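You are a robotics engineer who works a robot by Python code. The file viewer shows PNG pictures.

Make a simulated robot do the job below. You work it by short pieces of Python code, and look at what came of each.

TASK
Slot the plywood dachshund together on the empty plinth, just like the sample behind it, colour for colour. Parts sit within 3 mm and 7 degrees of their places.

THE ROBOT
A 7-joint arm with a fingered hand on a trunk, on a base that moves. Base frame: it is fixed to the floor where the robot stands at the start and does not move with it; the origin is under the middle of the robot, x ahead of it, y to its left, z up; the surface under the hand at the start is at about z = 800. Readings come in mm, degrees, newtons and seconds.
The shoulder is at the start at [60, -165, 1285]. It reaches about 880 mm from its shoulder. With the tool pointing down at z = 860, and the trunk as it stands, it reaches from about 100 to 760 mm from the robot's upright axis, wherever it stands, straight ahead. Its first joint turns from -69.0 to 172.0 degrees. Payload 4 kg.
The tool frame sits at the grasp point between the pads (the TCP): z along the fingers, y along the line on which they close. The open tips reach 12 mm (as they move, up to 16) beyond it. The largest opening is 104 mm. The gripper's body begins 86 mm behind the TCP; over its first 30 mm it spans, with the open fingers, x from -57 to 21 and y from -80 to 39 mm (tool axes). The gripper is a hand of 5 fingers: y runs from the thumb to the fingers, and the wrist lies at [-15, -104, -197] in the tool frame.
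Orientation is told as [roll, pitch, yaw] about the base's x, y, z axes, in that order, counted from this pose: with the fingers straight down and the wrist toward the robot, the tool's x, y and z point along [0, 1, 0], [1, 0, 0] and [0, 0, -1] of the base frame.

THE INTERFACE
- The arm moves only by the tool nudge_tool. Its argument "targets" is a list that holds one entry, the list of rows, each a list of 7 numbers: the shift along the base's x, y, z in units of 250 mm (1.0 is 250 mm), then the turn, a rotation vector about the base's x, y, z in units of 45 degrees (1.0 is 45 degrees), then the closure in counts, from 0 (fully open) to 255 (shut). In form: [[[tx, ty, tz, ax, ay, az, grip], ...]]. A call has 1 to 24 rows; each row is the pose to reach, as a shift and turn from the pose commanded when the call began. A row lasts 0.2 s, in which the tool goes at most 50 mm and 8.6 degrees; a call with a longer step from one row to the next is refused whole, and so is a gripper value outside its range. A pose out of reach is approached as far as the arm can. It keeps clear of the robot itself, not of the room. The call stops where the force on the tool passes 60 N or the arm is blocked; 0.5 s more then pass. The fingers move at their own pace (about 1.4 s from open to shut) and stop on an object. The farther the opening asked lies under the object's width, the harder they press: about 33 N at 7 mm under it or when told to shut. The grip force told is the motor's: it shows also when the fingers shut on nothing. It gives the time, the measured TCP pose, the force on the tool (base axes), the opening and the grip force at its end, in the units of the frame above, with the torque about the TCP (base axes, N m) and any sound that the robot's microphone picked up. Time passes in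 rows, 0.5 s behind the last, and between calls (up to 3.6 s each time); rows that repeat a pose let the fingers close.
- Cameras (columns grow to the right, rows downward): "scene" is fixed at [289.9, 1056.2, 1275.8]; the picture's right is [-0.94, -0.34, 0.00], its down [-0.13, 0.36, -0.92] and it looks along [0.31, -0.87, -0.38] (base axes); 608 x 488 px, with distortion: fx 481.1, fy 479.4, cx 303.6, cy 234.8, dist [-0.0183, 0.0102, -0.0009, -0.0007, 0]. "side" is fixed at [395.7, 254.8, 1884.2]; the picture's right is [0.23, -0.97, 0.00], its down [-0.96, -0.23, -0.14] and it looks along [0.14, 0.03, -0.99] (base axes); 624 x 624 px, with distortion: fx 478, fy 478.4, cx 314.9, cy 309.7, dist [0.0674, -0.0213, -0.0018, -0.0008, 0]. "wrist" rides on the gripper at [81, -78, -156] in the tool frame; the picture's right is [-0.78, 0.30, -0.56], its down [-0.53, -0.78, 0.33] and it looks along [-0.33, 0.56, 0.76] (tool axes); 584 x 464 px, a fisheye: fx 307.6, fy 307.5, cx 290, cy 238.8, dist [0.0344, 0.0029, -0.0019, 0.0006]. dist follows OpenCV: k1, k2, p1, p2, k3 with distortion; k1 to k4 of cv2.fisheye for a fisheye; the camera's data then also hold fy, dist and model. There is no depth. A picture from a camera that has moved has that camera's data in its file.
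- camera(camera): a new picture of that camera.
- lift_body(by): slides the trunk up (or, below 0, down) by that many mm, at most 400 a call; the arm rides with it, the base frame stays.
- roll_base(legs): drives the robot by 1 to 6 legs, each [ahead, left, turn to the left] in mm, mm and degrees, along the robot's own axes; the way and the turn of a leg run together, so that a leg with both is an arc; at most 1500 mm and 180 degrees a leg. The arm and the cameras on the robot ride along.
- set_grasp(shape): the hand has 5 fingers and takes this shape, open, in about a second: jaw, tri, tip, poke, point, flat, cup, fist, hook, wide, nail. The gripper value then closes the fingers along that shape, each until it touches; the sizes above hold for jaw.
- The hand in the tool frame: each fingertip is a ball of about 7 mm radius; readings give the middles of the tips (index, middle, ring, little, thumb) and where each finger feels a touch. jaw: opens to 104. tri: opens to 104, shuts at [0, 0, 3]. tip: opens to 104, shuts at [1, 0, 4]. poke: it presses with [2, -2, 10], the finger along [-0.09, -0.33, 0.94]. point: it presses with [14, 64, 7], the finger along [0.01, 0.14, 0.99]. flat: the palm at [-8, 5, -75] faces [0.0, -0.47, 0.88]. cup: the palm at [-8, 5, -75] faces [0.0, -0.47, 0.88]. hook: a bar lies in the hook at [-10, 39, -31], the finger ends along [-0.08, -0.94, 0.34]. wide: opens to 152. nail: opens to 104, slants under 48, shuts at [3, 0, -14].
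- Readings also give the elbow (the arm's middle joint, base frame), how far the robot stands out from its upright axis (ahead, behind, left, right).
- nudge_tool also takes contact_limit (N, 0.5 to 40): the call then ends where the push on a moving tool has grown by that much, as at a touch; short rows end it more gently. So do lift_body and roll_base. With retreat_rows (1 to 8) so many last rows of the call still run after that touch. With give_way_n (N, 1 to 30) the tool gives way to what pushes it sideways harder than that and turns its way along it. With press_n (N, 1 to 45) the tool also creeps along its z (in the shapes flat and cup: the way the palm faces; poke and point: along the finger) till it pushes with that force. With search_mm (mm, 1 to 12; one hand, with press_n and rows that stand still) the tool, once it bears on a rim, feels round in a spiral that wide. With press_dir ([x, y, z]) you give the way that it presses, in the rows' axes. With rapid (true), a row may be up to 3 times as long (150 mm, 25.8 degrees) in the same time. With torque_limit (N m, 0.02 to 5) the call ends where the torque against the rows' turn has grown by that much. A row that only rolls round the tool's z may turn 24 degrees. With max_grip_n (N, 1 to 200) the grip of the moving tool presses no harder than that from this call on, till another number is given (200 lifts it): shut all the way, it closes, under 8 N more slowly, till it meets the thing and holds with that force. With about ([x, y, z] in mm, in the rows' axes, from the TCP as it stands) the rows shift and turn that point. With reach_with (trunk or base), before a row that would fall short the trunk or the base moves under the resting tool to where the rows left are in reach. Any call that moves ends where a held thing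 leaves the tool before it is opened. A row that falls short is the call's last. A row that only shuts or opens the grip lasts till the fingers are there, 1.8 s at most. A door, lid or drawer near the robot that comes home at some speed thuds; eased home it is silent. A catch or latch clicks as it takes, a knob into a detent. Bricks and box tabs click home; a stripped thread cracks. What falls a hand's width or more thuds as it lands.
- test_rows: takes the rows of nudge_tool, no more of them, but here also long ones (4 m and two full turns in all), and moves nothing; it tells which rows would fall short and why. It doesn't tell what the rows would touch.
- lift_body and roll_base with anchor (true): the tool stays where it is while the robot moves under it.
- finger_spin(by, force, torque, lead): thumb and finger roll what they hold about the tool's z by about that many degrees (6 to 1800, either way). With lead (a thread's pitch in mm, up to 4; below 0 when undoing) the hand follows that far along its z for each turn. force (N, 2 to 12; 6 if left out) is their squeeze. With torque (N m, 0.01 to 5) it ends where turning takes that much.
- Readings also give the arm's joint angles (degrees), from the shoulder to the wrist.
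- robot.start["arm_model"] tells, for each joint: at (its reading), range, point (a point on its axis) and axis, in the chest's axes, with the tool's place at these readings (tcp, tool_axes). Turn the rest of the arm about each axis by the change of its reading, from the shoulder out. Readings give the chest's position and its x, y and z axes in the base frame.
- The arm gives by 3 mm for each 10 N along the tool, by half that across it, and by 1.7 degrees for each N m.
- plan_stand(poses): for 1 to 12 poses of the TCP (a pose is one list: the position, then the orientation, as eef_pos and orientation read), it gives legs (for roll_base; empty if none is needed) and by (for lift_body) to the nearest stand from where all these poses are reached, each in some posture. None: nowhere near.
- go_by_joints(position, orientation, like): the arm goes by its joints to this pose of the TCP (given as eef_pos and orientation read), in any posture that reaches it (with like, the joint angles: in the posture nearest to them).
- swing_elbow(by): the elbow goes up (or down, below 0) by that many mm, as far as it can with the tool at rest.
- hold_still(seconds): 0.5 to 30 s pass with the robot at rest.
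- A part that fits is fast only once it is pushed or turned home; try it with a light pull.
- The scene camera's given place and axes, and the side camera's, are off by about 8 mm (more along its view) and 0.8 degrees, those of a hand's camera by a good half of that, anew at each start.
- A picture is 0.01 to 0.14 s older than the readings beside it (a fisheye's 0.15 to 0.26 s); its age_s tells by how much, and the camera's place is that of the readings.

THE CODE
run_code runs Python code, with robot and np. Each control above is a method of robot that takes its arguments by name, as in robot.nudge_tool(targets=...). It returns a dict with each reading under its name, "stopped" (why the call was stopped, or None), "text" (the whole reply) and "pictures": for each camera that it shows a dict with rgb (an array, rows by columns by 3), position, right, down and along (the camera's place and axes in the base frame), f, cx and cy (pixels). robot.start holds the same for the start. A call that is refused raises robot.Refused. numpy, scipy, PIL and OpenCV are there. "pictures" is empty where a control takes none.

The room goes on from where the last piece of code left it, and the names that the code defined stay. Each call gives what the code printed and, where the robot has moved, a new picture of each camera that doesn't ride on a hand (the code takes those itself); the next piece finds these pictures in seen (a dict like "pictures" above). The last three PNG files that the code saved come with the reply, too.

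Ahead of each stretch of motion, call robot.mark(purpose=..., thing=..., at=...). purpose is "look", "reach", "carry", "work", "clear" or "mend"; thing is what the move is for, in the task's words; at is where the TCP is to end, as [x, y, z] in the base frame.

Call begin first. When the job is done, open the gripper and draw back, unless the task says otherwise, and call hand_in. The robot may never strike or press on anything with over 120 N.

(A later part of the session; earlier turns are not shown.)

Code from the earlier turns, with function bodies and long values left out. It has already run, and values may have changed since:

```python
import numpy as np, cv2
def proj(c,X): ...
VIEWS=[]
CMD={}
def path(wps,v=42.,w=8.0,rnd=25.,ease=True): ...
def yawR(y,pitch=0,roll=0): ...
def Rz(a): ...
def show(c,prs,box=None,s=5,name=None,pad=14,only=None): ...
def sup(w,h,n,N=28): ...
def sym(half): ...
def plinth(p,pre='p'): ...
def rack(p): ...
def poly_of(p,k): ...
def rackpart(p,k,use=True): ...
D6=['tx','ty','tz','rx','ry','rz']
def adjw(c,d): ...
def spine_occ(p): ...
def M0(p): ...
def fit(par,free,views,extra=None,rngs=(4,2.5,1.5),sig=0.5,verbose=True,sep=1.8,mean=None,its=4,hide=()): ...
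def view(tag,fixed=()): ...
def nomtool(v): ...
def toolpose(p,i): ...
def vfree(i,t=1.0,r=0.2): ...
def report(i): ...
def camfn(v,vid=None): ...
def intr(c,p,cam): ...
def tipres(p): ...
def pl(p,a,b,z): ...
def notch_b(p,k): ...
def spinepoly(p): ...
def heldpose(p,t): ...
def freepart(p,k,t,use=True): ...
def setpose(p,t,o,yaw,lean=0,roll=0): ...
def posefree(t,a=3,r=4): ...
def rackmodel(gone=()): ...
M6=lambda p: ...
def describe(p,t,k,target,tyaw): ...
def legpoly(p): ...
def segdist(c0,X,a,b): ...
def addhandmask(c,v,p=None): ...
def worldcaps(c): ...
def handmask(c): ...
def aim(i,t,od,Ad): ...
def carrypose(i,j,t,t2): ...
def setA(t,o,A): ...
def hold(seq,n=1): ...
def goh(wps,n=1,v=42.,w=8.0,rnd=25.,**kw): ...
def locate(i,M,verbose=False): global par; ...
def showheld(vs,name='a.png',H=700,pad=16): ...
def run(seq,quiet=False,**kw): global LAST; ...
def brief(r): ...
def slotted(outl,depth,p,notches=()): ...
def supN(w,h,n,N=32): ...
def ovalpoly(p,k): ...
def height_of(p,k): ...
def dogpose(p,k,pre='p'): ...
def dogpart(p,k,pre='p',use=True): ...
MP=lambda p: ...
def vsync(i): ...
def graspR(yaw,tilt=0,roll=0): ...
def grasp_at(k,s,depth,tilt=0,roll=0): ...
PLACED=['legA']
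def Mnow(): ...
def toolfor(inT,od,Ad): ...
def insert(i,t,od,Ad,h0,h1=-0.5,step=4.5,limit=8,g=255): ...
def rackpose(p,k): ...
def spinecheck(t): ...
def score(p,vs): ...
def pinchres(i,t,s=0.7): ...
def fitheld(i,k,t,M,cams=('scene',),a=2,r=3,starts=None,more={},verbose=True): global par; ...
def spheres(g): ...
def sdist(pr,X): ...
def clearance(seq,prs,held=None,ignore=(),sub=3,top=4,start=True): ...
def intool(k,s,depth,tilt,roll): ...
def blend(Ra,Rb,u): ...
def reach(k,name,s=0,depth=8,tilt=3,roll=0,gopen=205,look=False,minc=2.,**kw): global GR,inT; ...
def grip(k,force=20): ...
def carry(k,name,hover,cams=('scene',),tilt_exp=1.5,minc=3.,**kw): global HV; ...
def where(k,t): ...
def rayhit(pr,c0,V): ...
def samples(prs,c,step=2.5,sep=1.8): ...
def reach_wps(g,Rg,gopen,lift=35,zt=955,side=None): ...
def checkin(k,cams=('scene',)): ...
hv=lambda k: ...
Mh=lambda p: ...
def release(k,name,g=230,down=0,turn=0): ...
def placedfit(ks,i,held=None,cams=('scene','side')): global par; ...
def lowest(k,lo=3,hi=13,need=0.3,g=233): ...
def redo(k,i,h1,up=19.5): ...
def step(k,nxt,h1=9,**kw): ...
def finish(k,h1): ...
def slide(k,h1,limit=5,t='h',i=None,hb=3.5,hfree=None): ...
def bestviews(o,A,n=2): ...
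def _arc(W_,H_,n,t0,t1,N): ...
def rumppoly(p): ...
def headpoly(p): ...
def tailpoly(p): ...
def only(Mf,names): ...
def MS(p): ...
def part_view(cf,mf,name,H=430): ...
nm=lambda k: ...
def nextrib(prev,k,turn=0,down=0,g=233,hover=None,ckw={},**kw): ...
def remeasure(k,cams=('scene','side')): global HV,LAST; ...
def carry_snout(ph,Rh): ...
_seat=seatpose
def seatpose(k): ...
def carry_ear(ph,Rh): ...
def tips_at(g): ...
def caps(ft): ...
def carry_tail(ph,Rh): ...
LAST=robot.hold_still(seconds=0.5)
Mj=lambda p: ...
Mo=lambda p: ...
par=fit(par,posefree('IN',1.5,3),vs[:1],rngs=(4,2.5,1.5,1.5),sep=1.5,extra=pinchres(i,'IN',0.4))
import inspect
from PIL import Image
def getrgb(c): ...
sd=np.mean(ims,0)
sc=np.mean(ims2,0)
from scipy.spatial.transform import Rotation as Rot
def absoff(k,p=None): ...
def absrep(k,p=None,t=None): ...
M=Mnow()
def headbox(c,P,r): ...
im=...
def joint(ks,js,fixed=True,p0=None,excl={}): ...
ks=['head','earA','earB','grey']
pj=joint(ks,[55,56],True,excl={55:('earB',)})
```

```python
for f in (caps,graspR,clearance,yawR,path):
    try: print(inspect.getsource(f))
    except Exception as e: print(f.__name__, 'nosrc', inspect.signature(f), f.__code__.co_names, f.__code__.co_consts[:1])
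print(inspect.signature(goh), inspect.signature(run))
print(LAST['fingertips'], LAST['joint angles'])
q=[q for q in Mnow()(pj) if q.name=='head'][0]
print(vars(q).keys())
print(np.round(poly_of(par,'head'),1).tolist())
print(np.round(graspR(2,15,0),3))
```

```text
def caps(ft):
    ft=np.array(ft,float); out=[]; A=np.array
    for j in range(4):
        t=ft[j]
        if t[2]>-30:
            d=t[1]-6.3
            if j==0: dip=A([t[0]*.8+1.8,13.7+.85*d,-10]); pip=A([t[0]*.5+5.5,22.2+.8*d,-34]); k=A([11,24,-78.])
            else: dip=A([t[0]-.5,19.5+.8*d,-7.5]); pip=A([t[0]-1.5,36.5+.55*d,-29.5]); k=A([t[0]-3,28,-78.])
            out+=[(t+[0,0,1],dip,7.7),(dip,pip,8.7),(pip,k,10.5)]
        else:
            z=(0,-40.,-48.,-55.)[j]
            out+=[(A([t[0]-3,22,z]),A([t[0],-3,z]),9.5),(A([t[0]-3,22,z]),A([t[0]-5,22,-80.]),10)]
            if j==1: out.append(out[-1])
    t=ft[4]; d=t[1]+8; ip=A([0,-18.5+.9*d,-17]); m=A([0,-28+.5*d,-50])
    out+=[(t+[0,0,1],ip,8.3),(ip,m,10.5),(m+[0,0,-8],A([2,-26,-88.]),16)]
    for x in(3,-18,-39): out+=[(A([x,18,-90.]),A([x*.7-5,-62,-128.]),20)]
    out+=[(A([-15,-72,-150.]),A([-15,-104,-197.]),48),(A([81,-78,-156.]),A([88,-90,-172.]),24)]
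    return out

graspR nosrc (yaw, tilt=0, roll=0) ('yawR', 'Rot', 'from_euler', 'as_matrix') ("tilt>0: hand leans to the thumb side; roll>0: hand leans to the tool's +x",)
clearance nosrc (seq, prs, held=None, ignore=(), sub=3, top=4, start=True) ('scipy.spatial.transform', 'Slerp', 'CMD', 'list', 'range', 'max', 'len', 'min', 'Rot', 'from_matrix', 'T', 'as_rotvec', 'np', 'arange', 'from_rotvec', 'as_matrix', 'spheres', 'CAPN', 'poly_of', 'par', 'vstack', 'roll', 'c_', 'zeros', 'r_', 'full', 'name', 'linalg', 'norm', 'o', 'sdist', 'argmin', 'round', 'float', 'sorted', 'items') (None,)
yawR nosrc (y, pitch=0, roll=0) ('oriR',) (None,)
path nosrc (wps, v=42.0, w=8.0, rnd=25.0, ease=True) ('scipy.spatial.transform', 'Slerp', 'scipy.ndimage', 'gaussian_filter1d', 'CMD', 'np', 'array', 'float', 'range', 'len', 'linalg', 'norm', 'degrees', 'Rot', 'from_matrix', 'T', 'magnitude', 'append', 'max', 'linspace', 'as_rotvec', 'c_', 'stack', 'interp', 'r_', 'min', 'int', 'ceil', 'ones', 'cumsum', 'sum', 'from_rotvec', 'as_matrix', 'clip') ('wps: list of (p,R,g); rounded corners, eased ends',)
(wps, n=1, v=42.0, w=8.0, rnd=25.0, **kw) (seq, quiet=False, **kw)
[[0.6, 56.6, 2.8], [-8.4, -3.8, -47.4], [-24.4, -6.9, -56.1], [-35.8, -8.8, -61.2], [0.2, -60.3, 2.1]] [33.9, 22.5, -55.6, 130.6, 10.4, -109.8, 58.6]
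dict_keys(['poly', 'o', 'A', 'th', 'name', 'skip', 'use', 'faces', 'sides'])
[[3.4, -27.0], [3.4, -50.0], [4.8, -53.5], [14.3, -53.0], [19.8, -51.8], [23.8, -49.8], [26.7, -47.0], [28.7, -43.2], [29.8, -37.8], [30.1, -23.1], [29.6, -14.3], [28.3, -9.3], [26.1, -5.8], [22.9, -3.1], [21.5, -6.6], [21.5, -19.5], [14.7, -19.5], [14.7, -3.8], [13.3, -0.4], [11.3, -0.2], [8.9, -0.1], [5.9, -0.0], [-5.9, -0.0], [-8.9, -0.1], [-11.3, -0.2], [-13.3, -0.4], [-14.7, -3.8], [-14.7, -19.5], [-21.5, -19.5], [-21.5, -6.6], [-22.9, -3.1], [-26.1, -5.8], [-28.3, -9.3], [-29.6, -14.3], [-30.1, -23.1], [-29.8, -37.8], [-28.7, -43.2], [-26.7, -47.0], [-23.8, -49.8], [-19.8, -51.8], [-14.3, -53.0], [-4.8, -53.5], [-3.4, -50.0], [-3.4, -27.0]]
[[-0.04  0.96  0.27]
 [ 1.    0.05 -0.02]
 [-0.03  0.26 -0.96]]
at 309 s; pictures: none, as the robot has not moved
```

```python
par_keep=dict(par)
for k in ('head','earA','grey'):
    for s in ('x','y','z','yaw','lean','roll'): par['P'+k+s]=(pj['P'+k+s]+par_keep['P'+k+s])/2 if k!='grey' else pj['P'+k+s]
for k in ('head','earA','earB'): print(k,np.round(heldpose(par,'P'+k)[0],2)); absrep(k)
tipT=np.array(LAST['fingertips'][0])
Rn=graspR(2,22,0)
def tcp_for(ball,R=Rn): return np.array(ball,float)-R@tipT
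pre=tcp_for([653.5,188.5,972])
via=tcp_for([632,225,990])
wps=[(via,Rn,0),(pre,Rn,0)]
seq=path(wps)
print(pre,len(seq))
print(clearance(seq,Mnow()(par),start=False))
print(clearance([(pre,Rn,0),(tcp_for([653.5,178.7,972]),Rn,0)][1:],[q for q in Mnow()(par)],start=False))
def rows(seq):
    out=[]
    for p,R,g in seq:
        out.append(list((p-CMD['p'])/250)+list(np.degrees(Rot.from_matrix(R@CMD['R'].T).as_rotvec())/45)+[int(g)])
    return out
print(robot.test_rows(targets=[rows(seq)])['text'])
```

```text
head [684.53 170.09 997.33]
head    d [ 1.11 -0.13 -2.08] rot [-0.01  1.2  -5.49] tot 5.62
earA [ 666.41  171.36 1006.45]
earA    d [ 1.07  1.91 -1.74] rot [ 0.23  0.63 -4.66] tot 4.71
earB [ 702.42  169.76 1005.99]
earB    d [ 0.93 -1.25 -2.2 ] rot [ 0.15  1.15 -4.31] tot 4.47
[600.18 184.92 953.15] 8
[('earA', (0.7, 'idx3', 6)), ('head', (6.1, 'idx3', 6)), ('spine', (17.3, 'idx3', 6)), ('earB', (36.3, 'idx3', 6))]
[('head', (-3.7, 'idx3', 0)), ('earA', (0.3, 'idx3', 0)), ('spine', (17.7, 'idx3', 0)), ('earB', (36.0, 'idx3', 0))]
every row is in reach
fingertips at the last pose, as now bent (base frame): [[654.0, 187.0, 972.0], [579.0, 177.0, 996.0], [574.0, 160.0, 1003.0], [572.0, 149.0, 1008.0], [546.0, 181.0, 929.0]]
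at 309 s; pictures: scene, side
```

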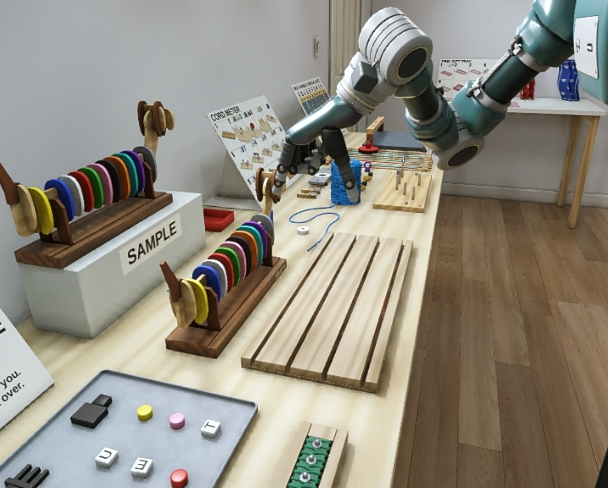

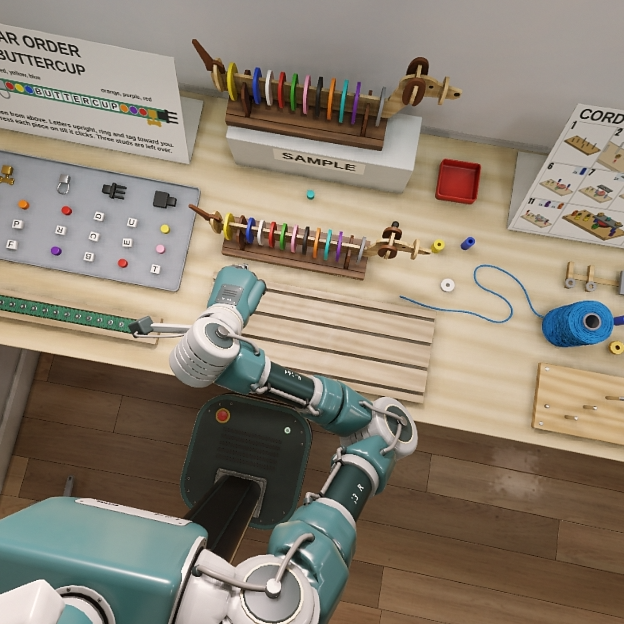

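```python
Rn=graspR(2,26,0)
pre=tcp_for([650,189.5,971],Rn)
via=tcp_for([628,235,995],Rn)
wps=[(via,Rn,0),(pre,Rn,0)]
seq=path(wps)
print(clearance(seq,Mnow()(par),start=False))
robot.mark(purpose='mend',thing='head plate of the dachshund (square it in its slot)',at=pre.tolist())
r=goh(wps,n=4)
i=view('pre nudge',('scene','side'))
locate(i,Mnow())
print(LAST['fingertips'])
show(camfn(VIEWS[i],i)(par),Mnow()(par),box=(60,40,460,400),s=4,name='w.png');
```

```text
[('earA', (4.1, 'idx3', 6)), ('head', (7.2, 'idx3', 6)), ('spine', (20.6, 'idx3', 6)), ('earB', (39.7, 'idx3', 6))]
t 311.4 pos [598.6 186.2 948.9] [ -2.  -25.9   3.4] cmd [598.13 185.86 948.47] F [-0.8 -0.3  0.1] T [ 0.01  0.02 -0.01] w 101.7 gf 0.1 stop None elbow z 1172 {'mean force': [0.37, 0.15, 0.16]}
view 61 pre nudge vis-cmd [ 0.24  1.1  -0.36] [ 0.11  0.06 -0.12] vis-read [-0.23  0.76 -0.8 ]
[[0.6, 56.6, 2.8], [-8.4, -3.8, -47.4], [-24.4, -6.9, -56.1], [-35.8, -8.8, -61.2], [0.2, -60.3, 2.1]]
at 311 s; pictures: scene, side, w.png
```

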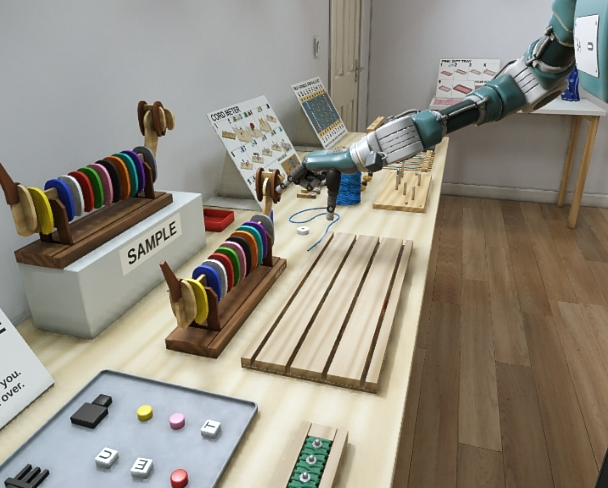

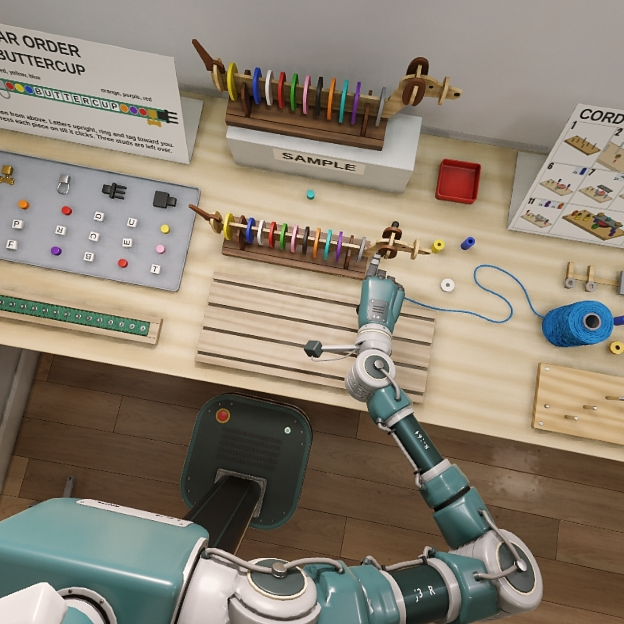

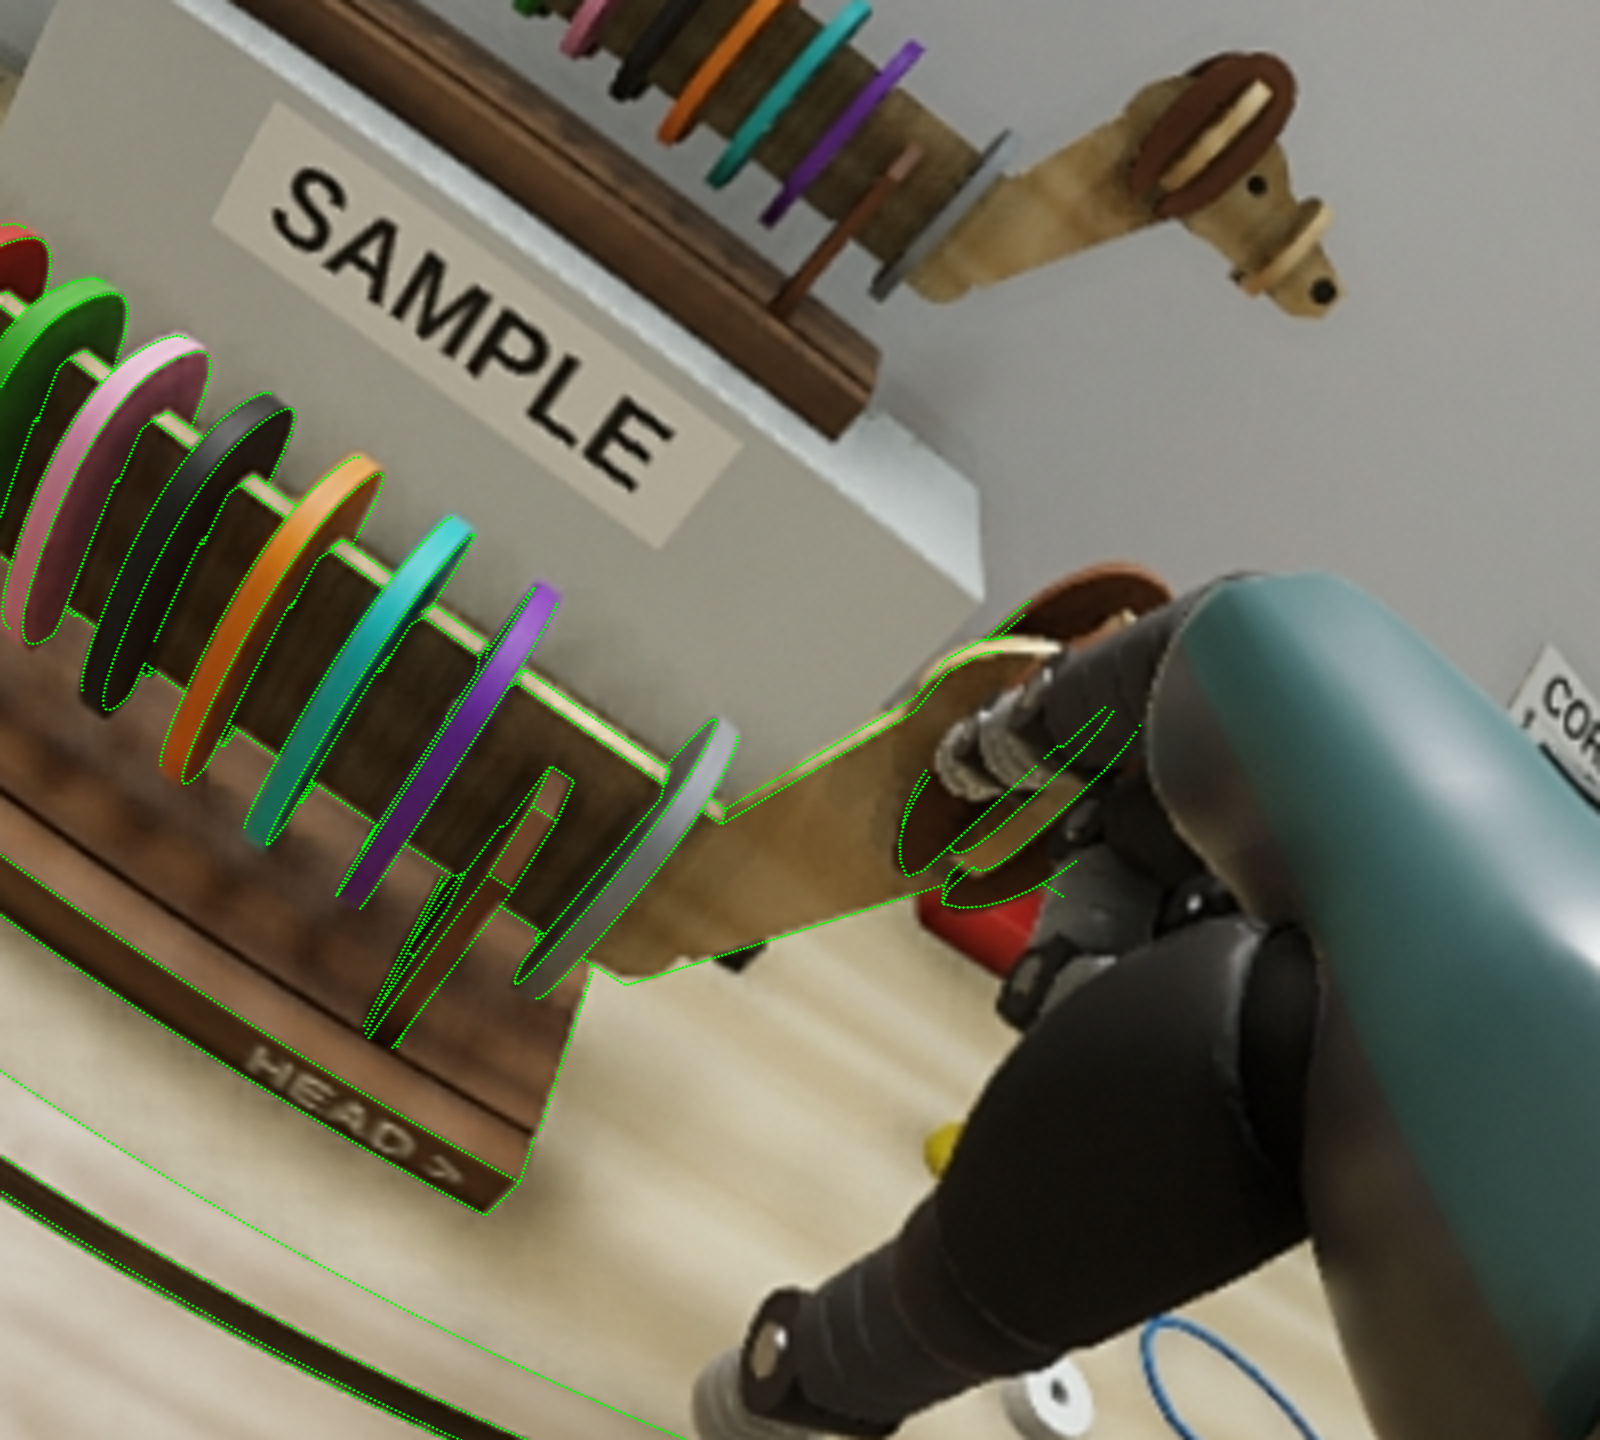

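```python
i0=i
p0=CMD['p'].copy()
d=np.array([2.1,-12.2,0])
robot.mark(purpose='mend',thing='head plate of the dachshund (square it in its slot)',at=(p0+d).tolist())
seq=[(p0+d*f,Rn,0) for f in (0.3,0.6,0.8,0.92,1,1,1,1)]
r=run(seq,contact_limit=3)
print(LAST.get('touch'))
i=view('nudged',('scene','side'))
locate(i,Mnow())
show(camfn(VIEWS[i],i)(par),Mnow()(par),box=(220,160,380,300),s=10,name='w.png');
sd2=np.mean([robot.camera(camera='side')['pictures']['side']['rgb'].astype(float) for _ in range(8)],0)
a=np.vstack([np.array(Image.fromarray(x.astype(np.uint8)).crop((345,215,440,270)).resize((1330,770),Image.BICUBIC)) for x in (sd,sd2)])
Image.fromarray(a).save('a.png')
```

```text
t 313.2 pos [601.  173.4 949.3] [ -2.  -25.9   3.4] cmd [600.23 173.66 948.47] F [-0.5 -0.2  1. ] T [ 0.01 -0.01  0.02] w 101.7 gf 0.0 stop None elbow z 1178 {'mean force': [0.26, -0.45, 0.05]}
None
view 62 nudged vis-cmd [ 0.88  0.33 -0.79] [ 0.09 -0.17 -0.12] vis-read [ 0.11  0.59 -1.62]
at 313 s; pictures: scene, side, w.png, a.png
```

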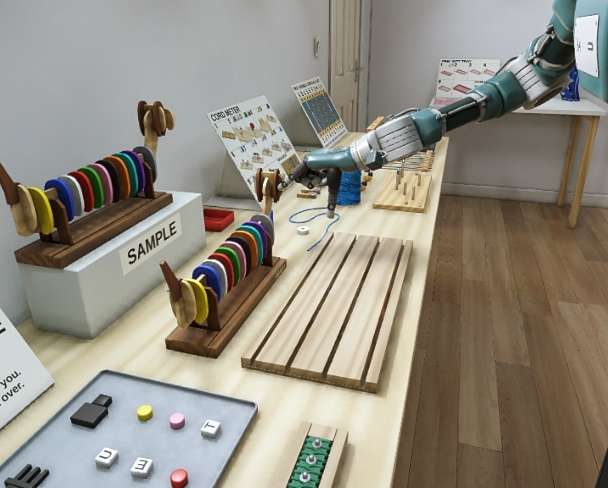

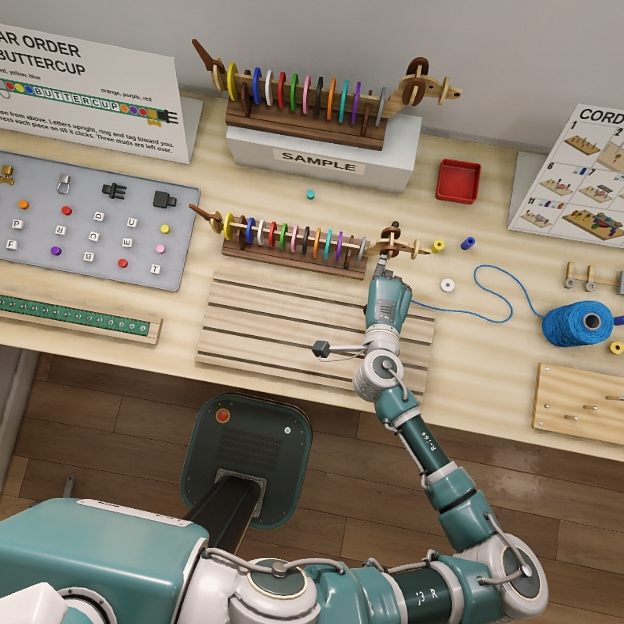

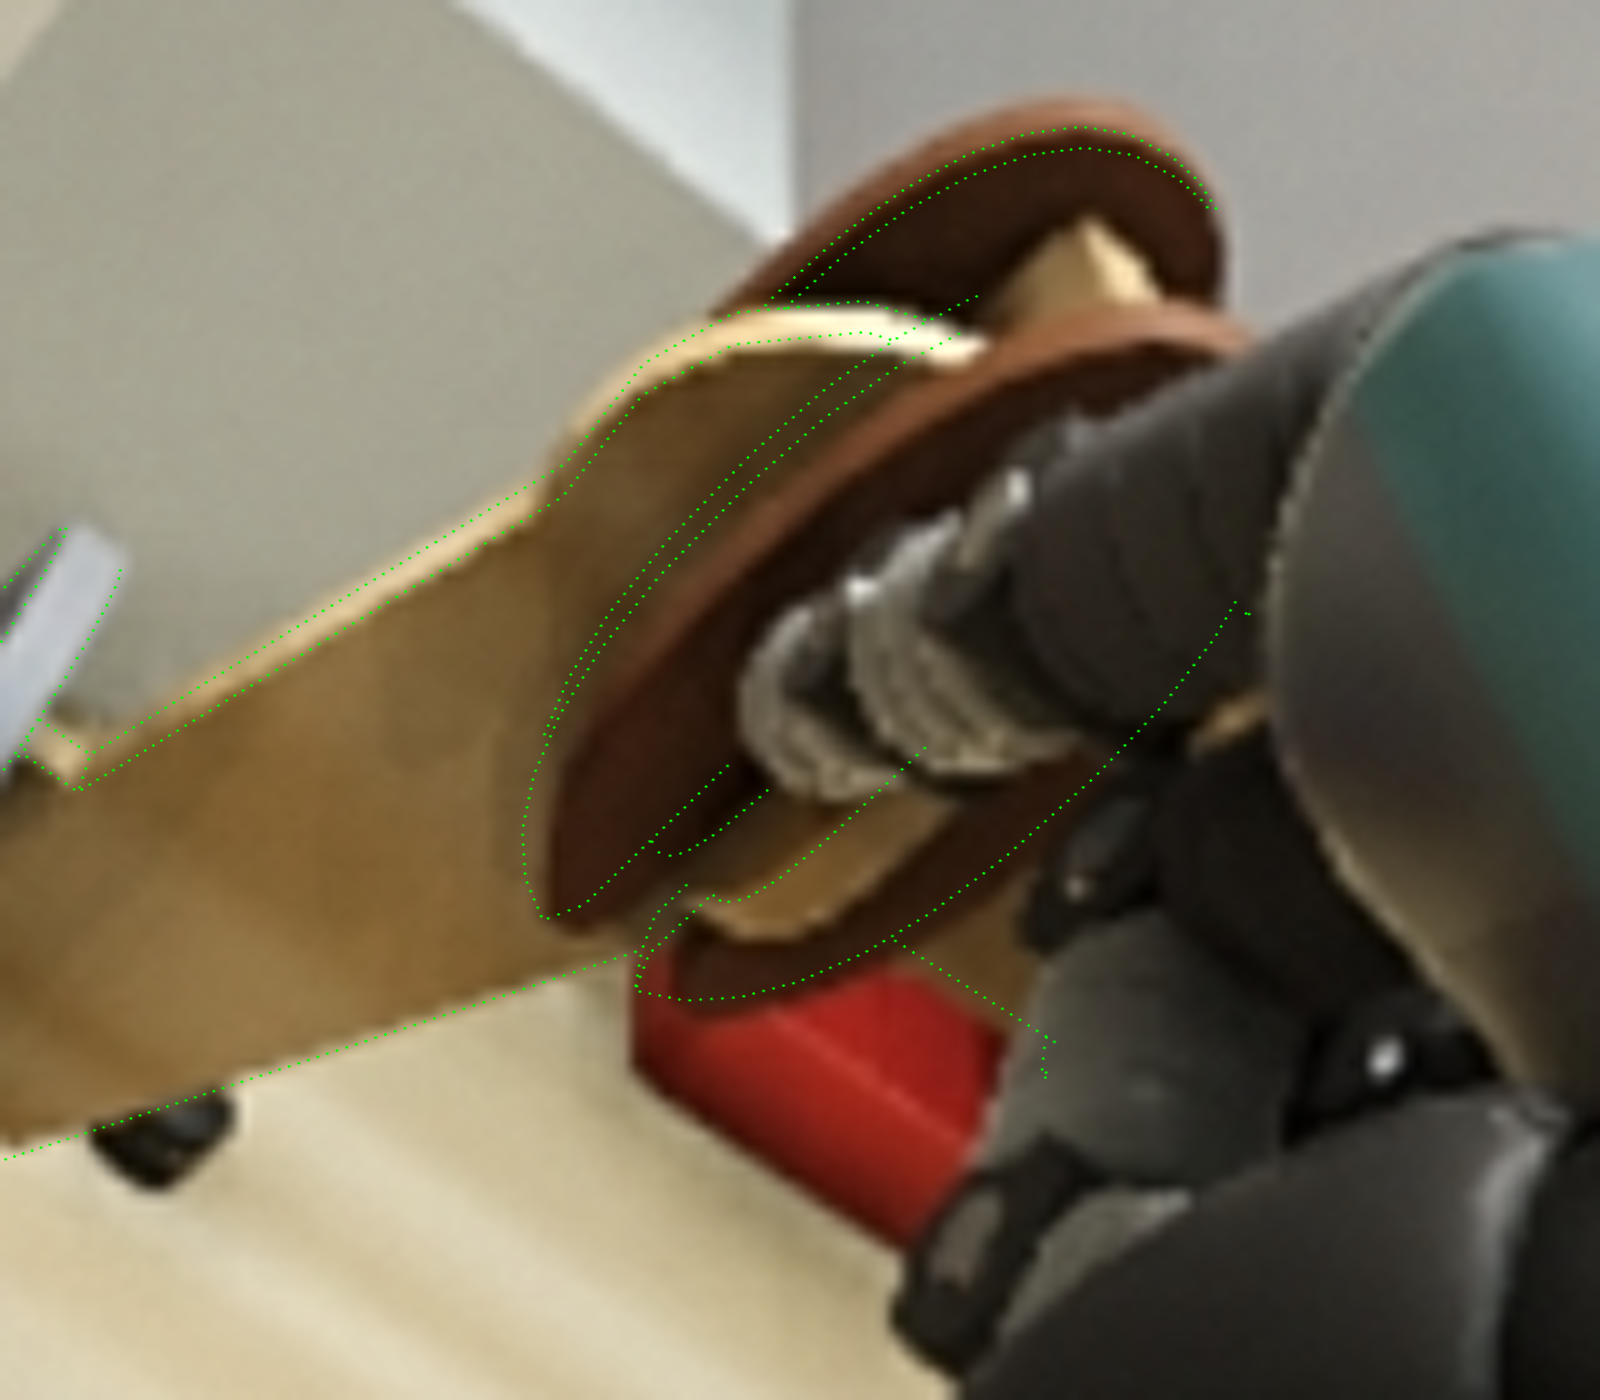

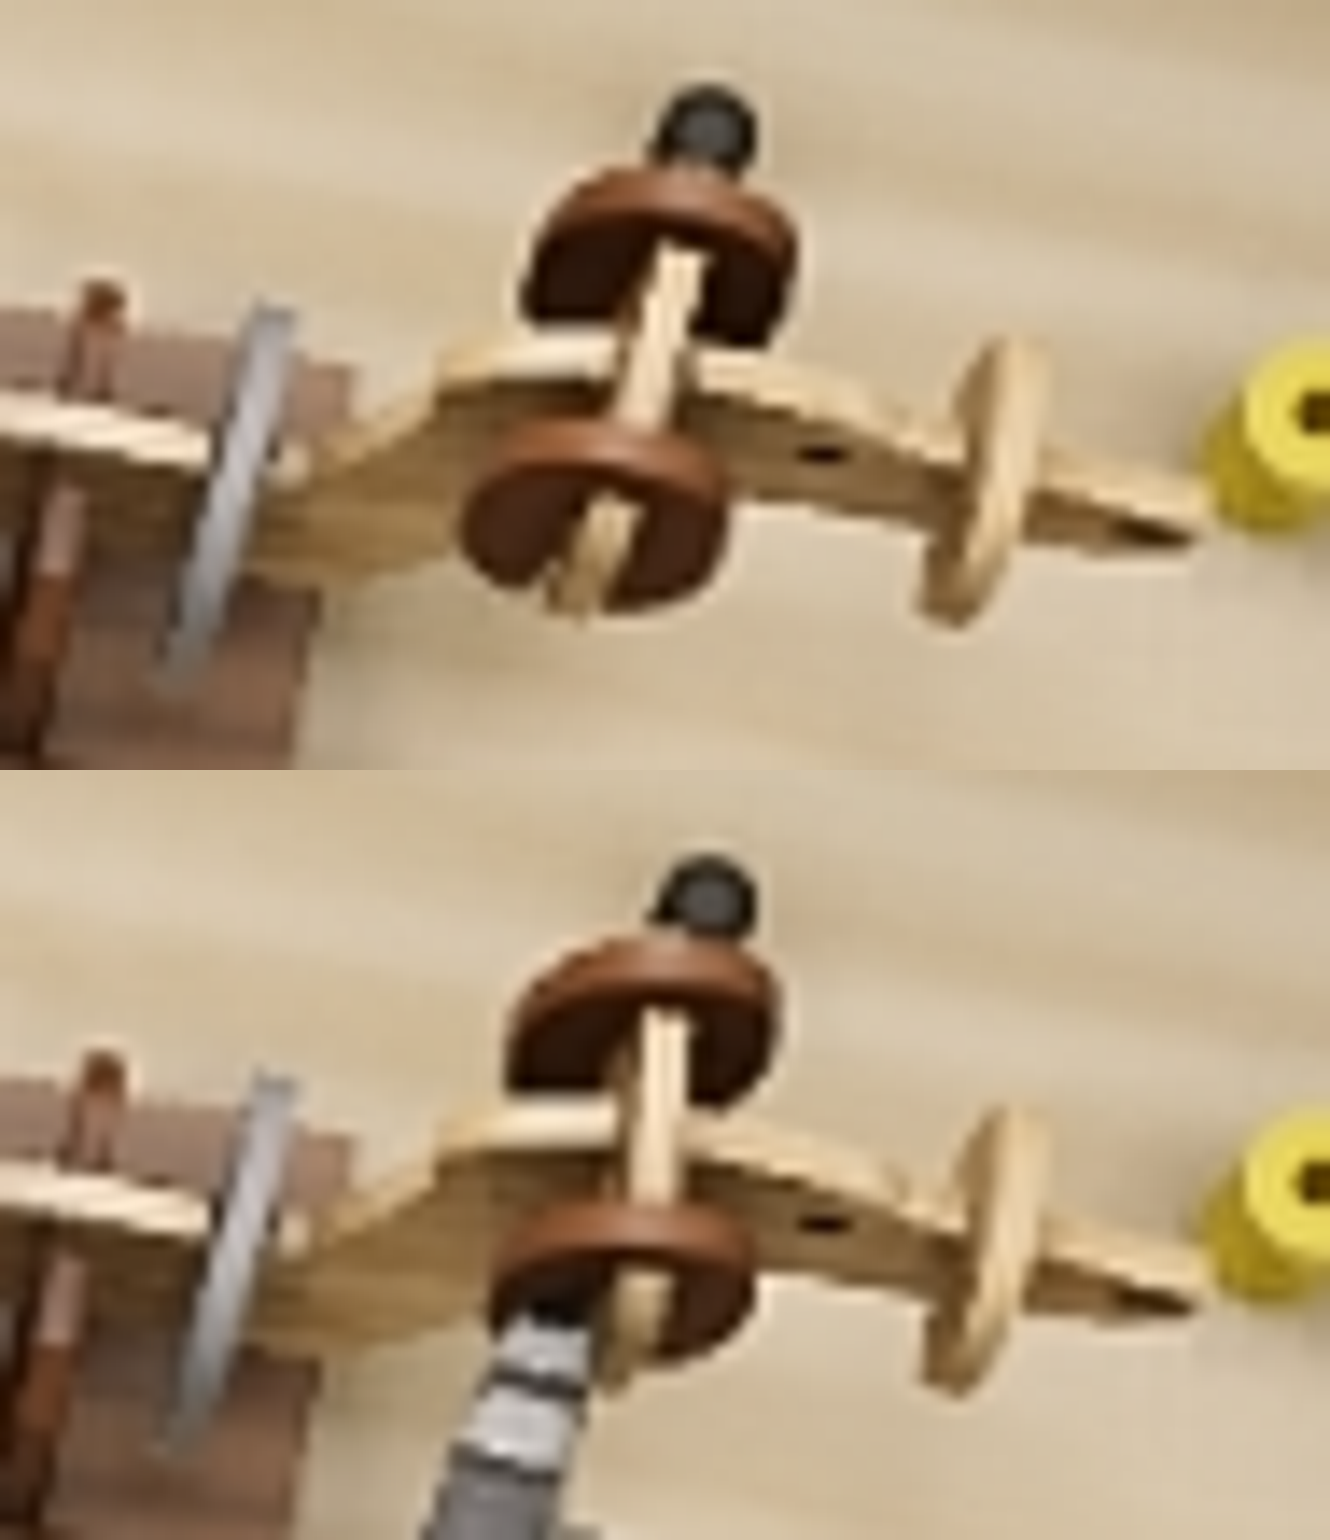

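```python
def turnhead(p,deg,shift=(0,0,0)):
    global par
    sv=par; par=dict(p)
    c=heldpose(par,'Phead')[0].copy()
    for k in ('head','earA','earB'):
        o,A=heldpose(par,'P'+k); setA('P'+k,c+Rz(deg)@(o-c)+shift,Rz(deg)@A)
    out=par; par=sv; return out
p_before=dict(par)
sc2=np.mean([robot.camera(camera='scene')['pictures']['scene']['rgb'].astype(float) for _ in range(8)],0)
def joint2(ks,j,p0,imgs,wrist=True,pri=(0.7,1.5,1,8,2,1.5)):
    p=dict(p0); M=Mnow(); vs=[];fr={}
    def Mx(p):
        L=[q for q in M(p) if q.name in PLACED]
        for q in L: q.use=q.name in ks+['spine','legB','purple','snout','teal','grey','orange']
        return L
    def My(p):
        L=[q for q in M(p) if q.name in PLACED]
        for q in L: q.use=q.name in ks
        return L
    if wrist:
        vs.append((camfn(VIEWS[j],j),Mx))
        for k in D6: fr[f'v{j}{k}']=1.0 if k[0]=='t' else 0.3
    for cam,im in imgs.items():
        c=dict(VIEWS[j]['fx'][cam]); c['rgb']=im; c.pop('_im',None); addhandmask(c,VIEWS[j])
        vs.append((camfn(c),My))
    for k in ks: fr.update(dict(zip(['P'+k+s for s in ('x','y','z','yaw','lean','roll')],pri)))
    p=fit(p,fr,vs,rngs=(3,2,1.5,1.5),sep=1.5,verbose=False)
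    for k in ks: absrep(k,p)
    return p,vs
ks=['head','earA','earB']
p1=turnhead(par,9.5,(0,-0.5,0))
print('all');p2,vs=joint2(ks,i,p1,{'side':sd2,'scene':sc2})
print('fixed');p3,_=joint2(ks,i,p1,{'side':sd2,'scene':sc2},wrist=False)
show(vs[0][0](p2),Mnow()(p2),box=(220,160,380,300),s=10,name='w.png');
show(vs[1][0](p2),Mnow()(p2),box=(350,212,440,272),s=18,name='a.png');
```

```text
all
head    d [ 1.13  0.05 -2.45] rot [-0.43  0.89  5.11] tot 5.21
earA    d [ 0.86 -1.66 -2.07] rot [1.02 0.33 2.57] tot 2.79
earB    d [ 1.01  1.72 -1.53] rot [0.33 1.03 5.13] tot 5.25
fixed
head    d [ 1.19  0.19 -2.33] rot [0.1  1.12 4.56] tot 4.69
earA    d [ 0.94 -1.23 -1.93] rot [ 0.54 -0.45  4.87] tot 4.92
earB    d [ 1.07  1.7  -1.89] rot [0.29 0.88 5.36] tot 5.43
Traceback (most recent call last):
  File "code98", line 35, in <module>
    show(vs[1][0](p2),Mnow()(p2),box=(350,212,440,272),s=18,name='a.png');
    ~~~~^^^^^^^^^^^^^^^^^^^^^^^^^^^^^^^^^^^^^^^^^^^^^^^^^^^^^^^^^^^^^^^^^
TypeError: Cannot handle this data type: (1, 1, 3), <f8
at 313 s; pictures: w.png
```

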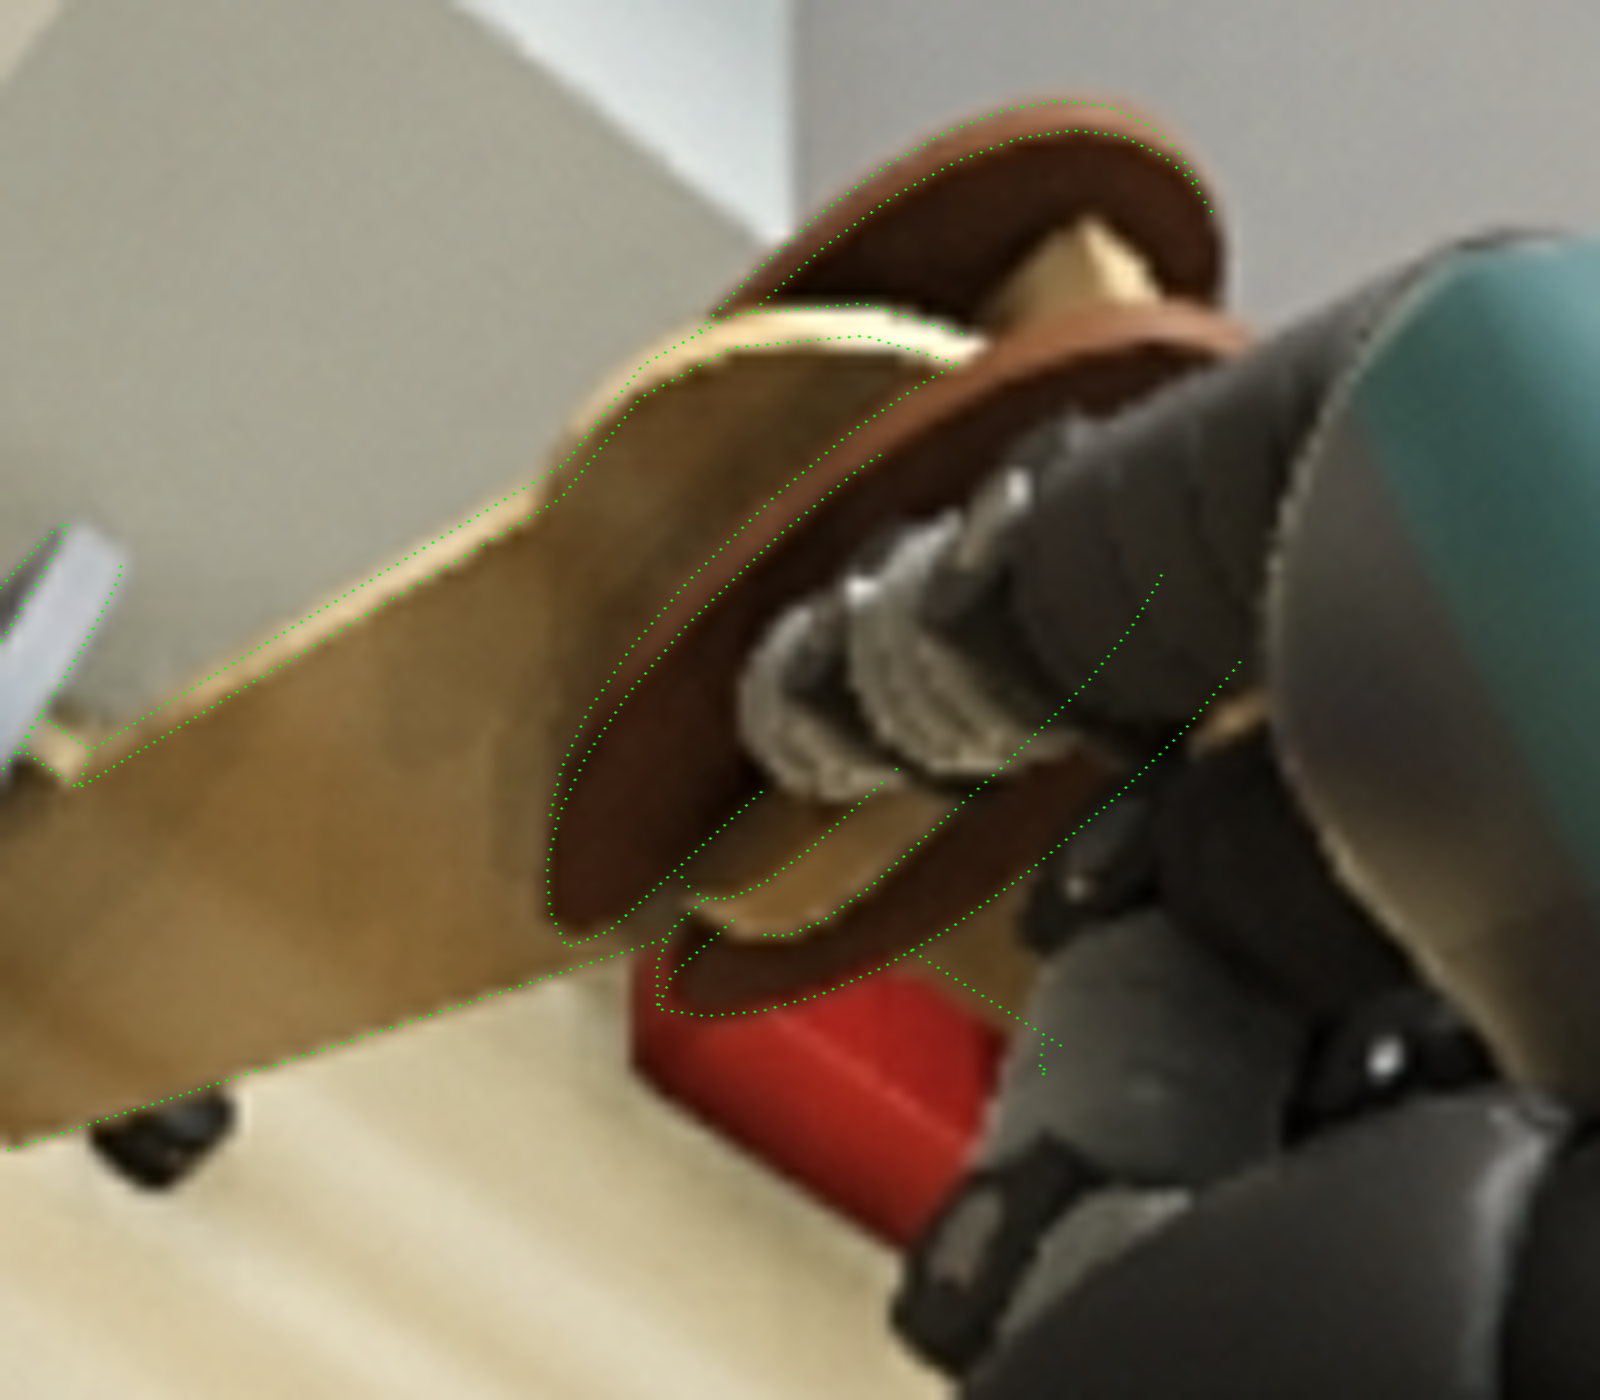

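```python
par=p2
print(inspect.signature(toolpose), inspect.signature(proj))
for j in (i0,i):
    tp=toolpose(par,j) if list(inspect.signature(toolpose).parameters)[0] in('p','par') else toolpose(j)
    o,R=tp; b=o+R@tipT
    print(j,'ball',np.round(b,2))
c=camfn(VIEWS[i],i)(par)
uv=proj(c,b[None]); print(uv)
import cv2
im=cv2.resize(VIEWS[i]['rgb'][200:260,280:350],None,fx=20,fy=20,interpolation=cv2.INTER_CUBIC)
dvec=b-np.array(c['position']); dvec/=np.linalg.norm(dvec); e1=np.cross(dvec,[0,0,1]); e1/=np.linalg.norm(e1); e2=np.cross(dvec,e1)
P=np.array([b+7*(np.cos(t)*e1+np.sin(t)*e2) for t in np.linspace(0,6.283,60)])
U=proj(c,P); U=U[0] if isinstance(U,tuple) else U
for u in U: cv2.circle(im,(int((u[0]-280+.5)*20),int((u[1]-200+.5)*20)),2,(0,255,0),-1)
U=proj(c,np.array([b+[0,t,0] for t in range(-10,11)])); U=U[0] if isinstance(U,tuple) else U
for u in U: cv2.circle(im,(int((u[0]-280+.5)*20),int((u[1]-200+.5)*20)),3,(255,0,0),-1)
Image.fromarray(im).save('w.png')
o,A=heldpose(par,'Phead'); print(o,A); print('ball in head frame',A.T@(b-o))
```

```text
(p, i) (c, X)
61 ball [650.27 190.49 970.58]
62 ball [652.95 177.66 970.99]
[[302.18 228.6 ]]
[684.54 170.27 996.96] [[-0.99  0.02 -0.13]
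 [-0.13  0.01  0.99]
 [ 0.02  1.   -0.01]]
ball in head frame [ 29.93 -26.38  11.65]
at 313 s; pictures: w.png
```

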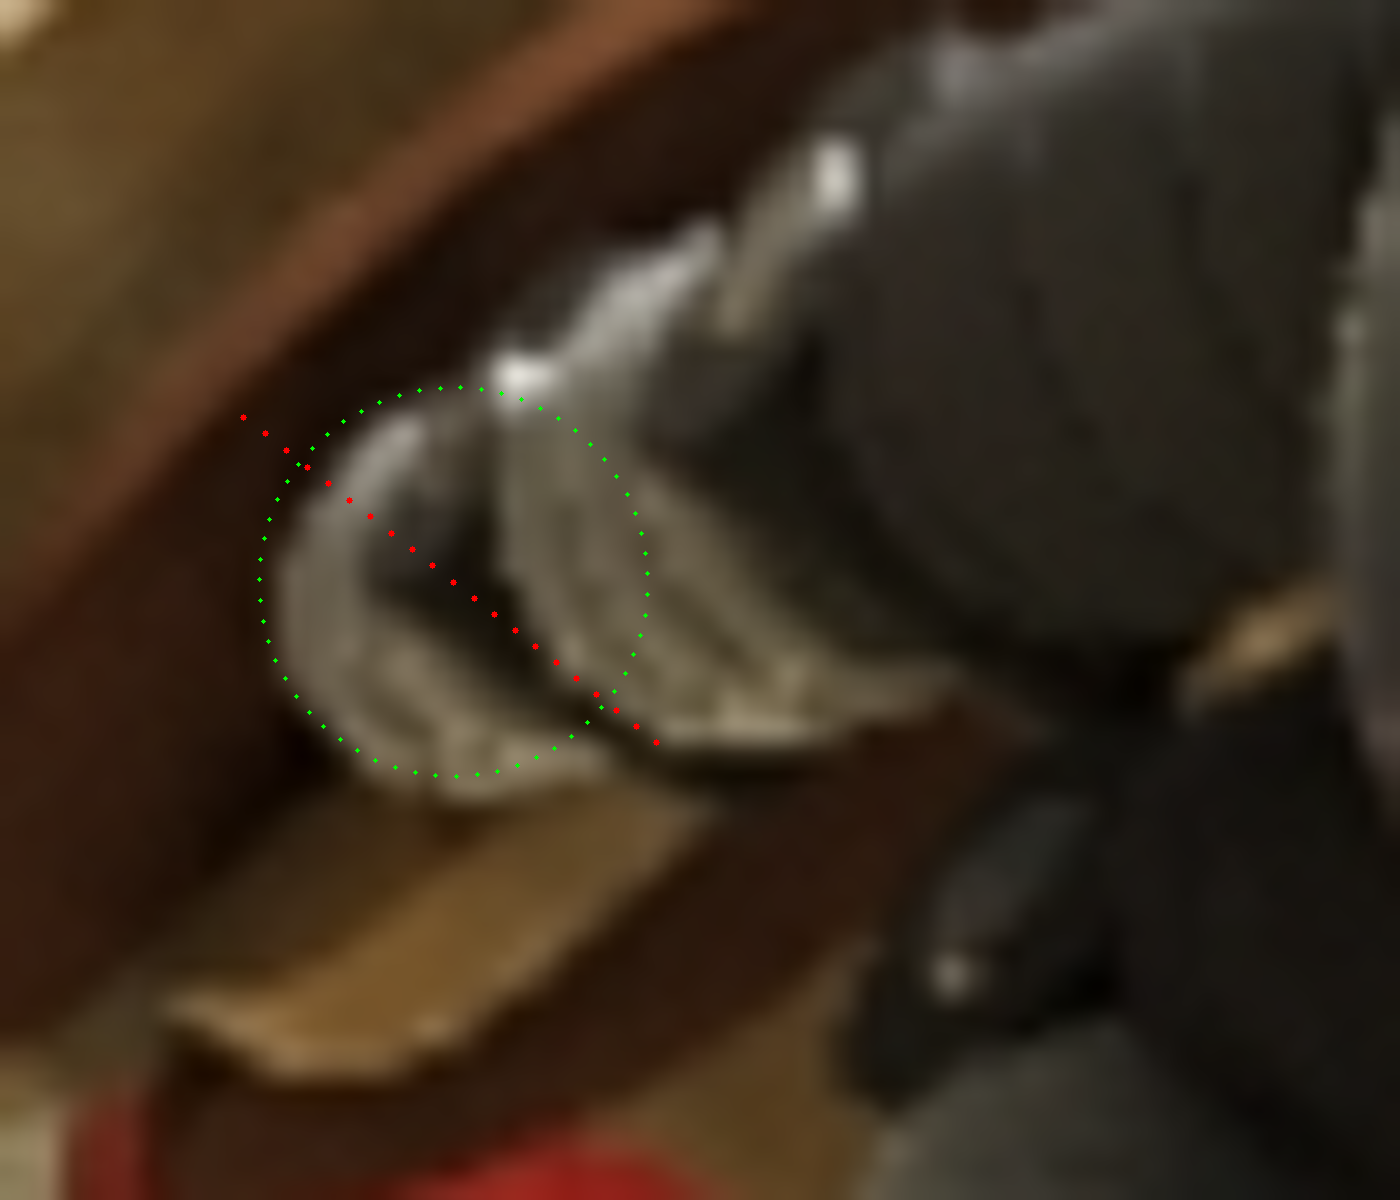

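```python
off=np.array([0.7,0.6,-0.3])   # seen minus commanded
def T(ball): return tcp_for(np.array(ball,float)-off,Rn)
pts=[(647,178.5,971),(640.5,175,971),(639,164,971),(641,153,971),(647,150.5,971),(651.5,151.5,971),(652.5,153,971),(652.5,154,971)]
seq=[(T(b),Rn,0) for b in pts]
seq+= [seq[-1]]*4
print(clearance(seq,Mnow()(par),start=False))
robot.mark(purpose='mend',thing='head plate of the dachshund (square it in its slot)',at=seq[-1][0].tolist())
r=run(seq)
i=view('pre back',('scene','side'))
locate(i,Mnow())
o,R=toolpose(par,i); b=o+R@tipT; print('ball',b)
sd3=np.mean([robot.camera(camera='side')['pictures']['side']['rgb'].astype(float) for _ in range(6)],0)
p4,vs=joint2(ks,i,par,{'side':sd3})
o,A=heldpose(p4,'Phead'); o2,R=toolpose(p4,i); b=o2+R@tipT; print('ball in head frame',A.T@(b-o))
show(vs[0][0](p4),Mnow()(p4),box=(200,140,360,280),s=10,name='w.png');
```

```text
[('head', (2.1, 'idx3', 10)), ('earA', (2.9, 'idx3', 10)), ('spine', (20.5, 'idx3', 10)), ('snout', (25.6, 'idx3', 4))]
t 315.7 pos [600.8 149.5 949.3] [ -2.  -25.9   3.4] cmd [599.93 149.76 948.77] F [0.1 0.8 0.1] T [-0.02 -0.01 -0.01] w 101.7 gf 0.0 stop None elbow z 1197 {'mean force': [0.09, 0.21, 0.0]}
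view 63 pre back vis-cmd [ 0.9   0.38 -0.84] [ 0.11 -0.02 -0.12] vis-read [ 0.03  0.64 -1.37]
ball [652.7  153.67 970.48]
head    d [ 1.06  0.37 -1.52] rot [0.14 2.64 5.71] tot 6.3
earA    d [ 0.88 -1.41 -1.16] rot [1.12 3.24 2.98] tot 4.54
earB    d [ 0.79  1.57 -1.29] rot [0.43 1.96 3.57] tot 4.1
ball in head frame [ 32.98 -28.03 -12.29]
at 316 s; pictures: scene, side, w.png
```

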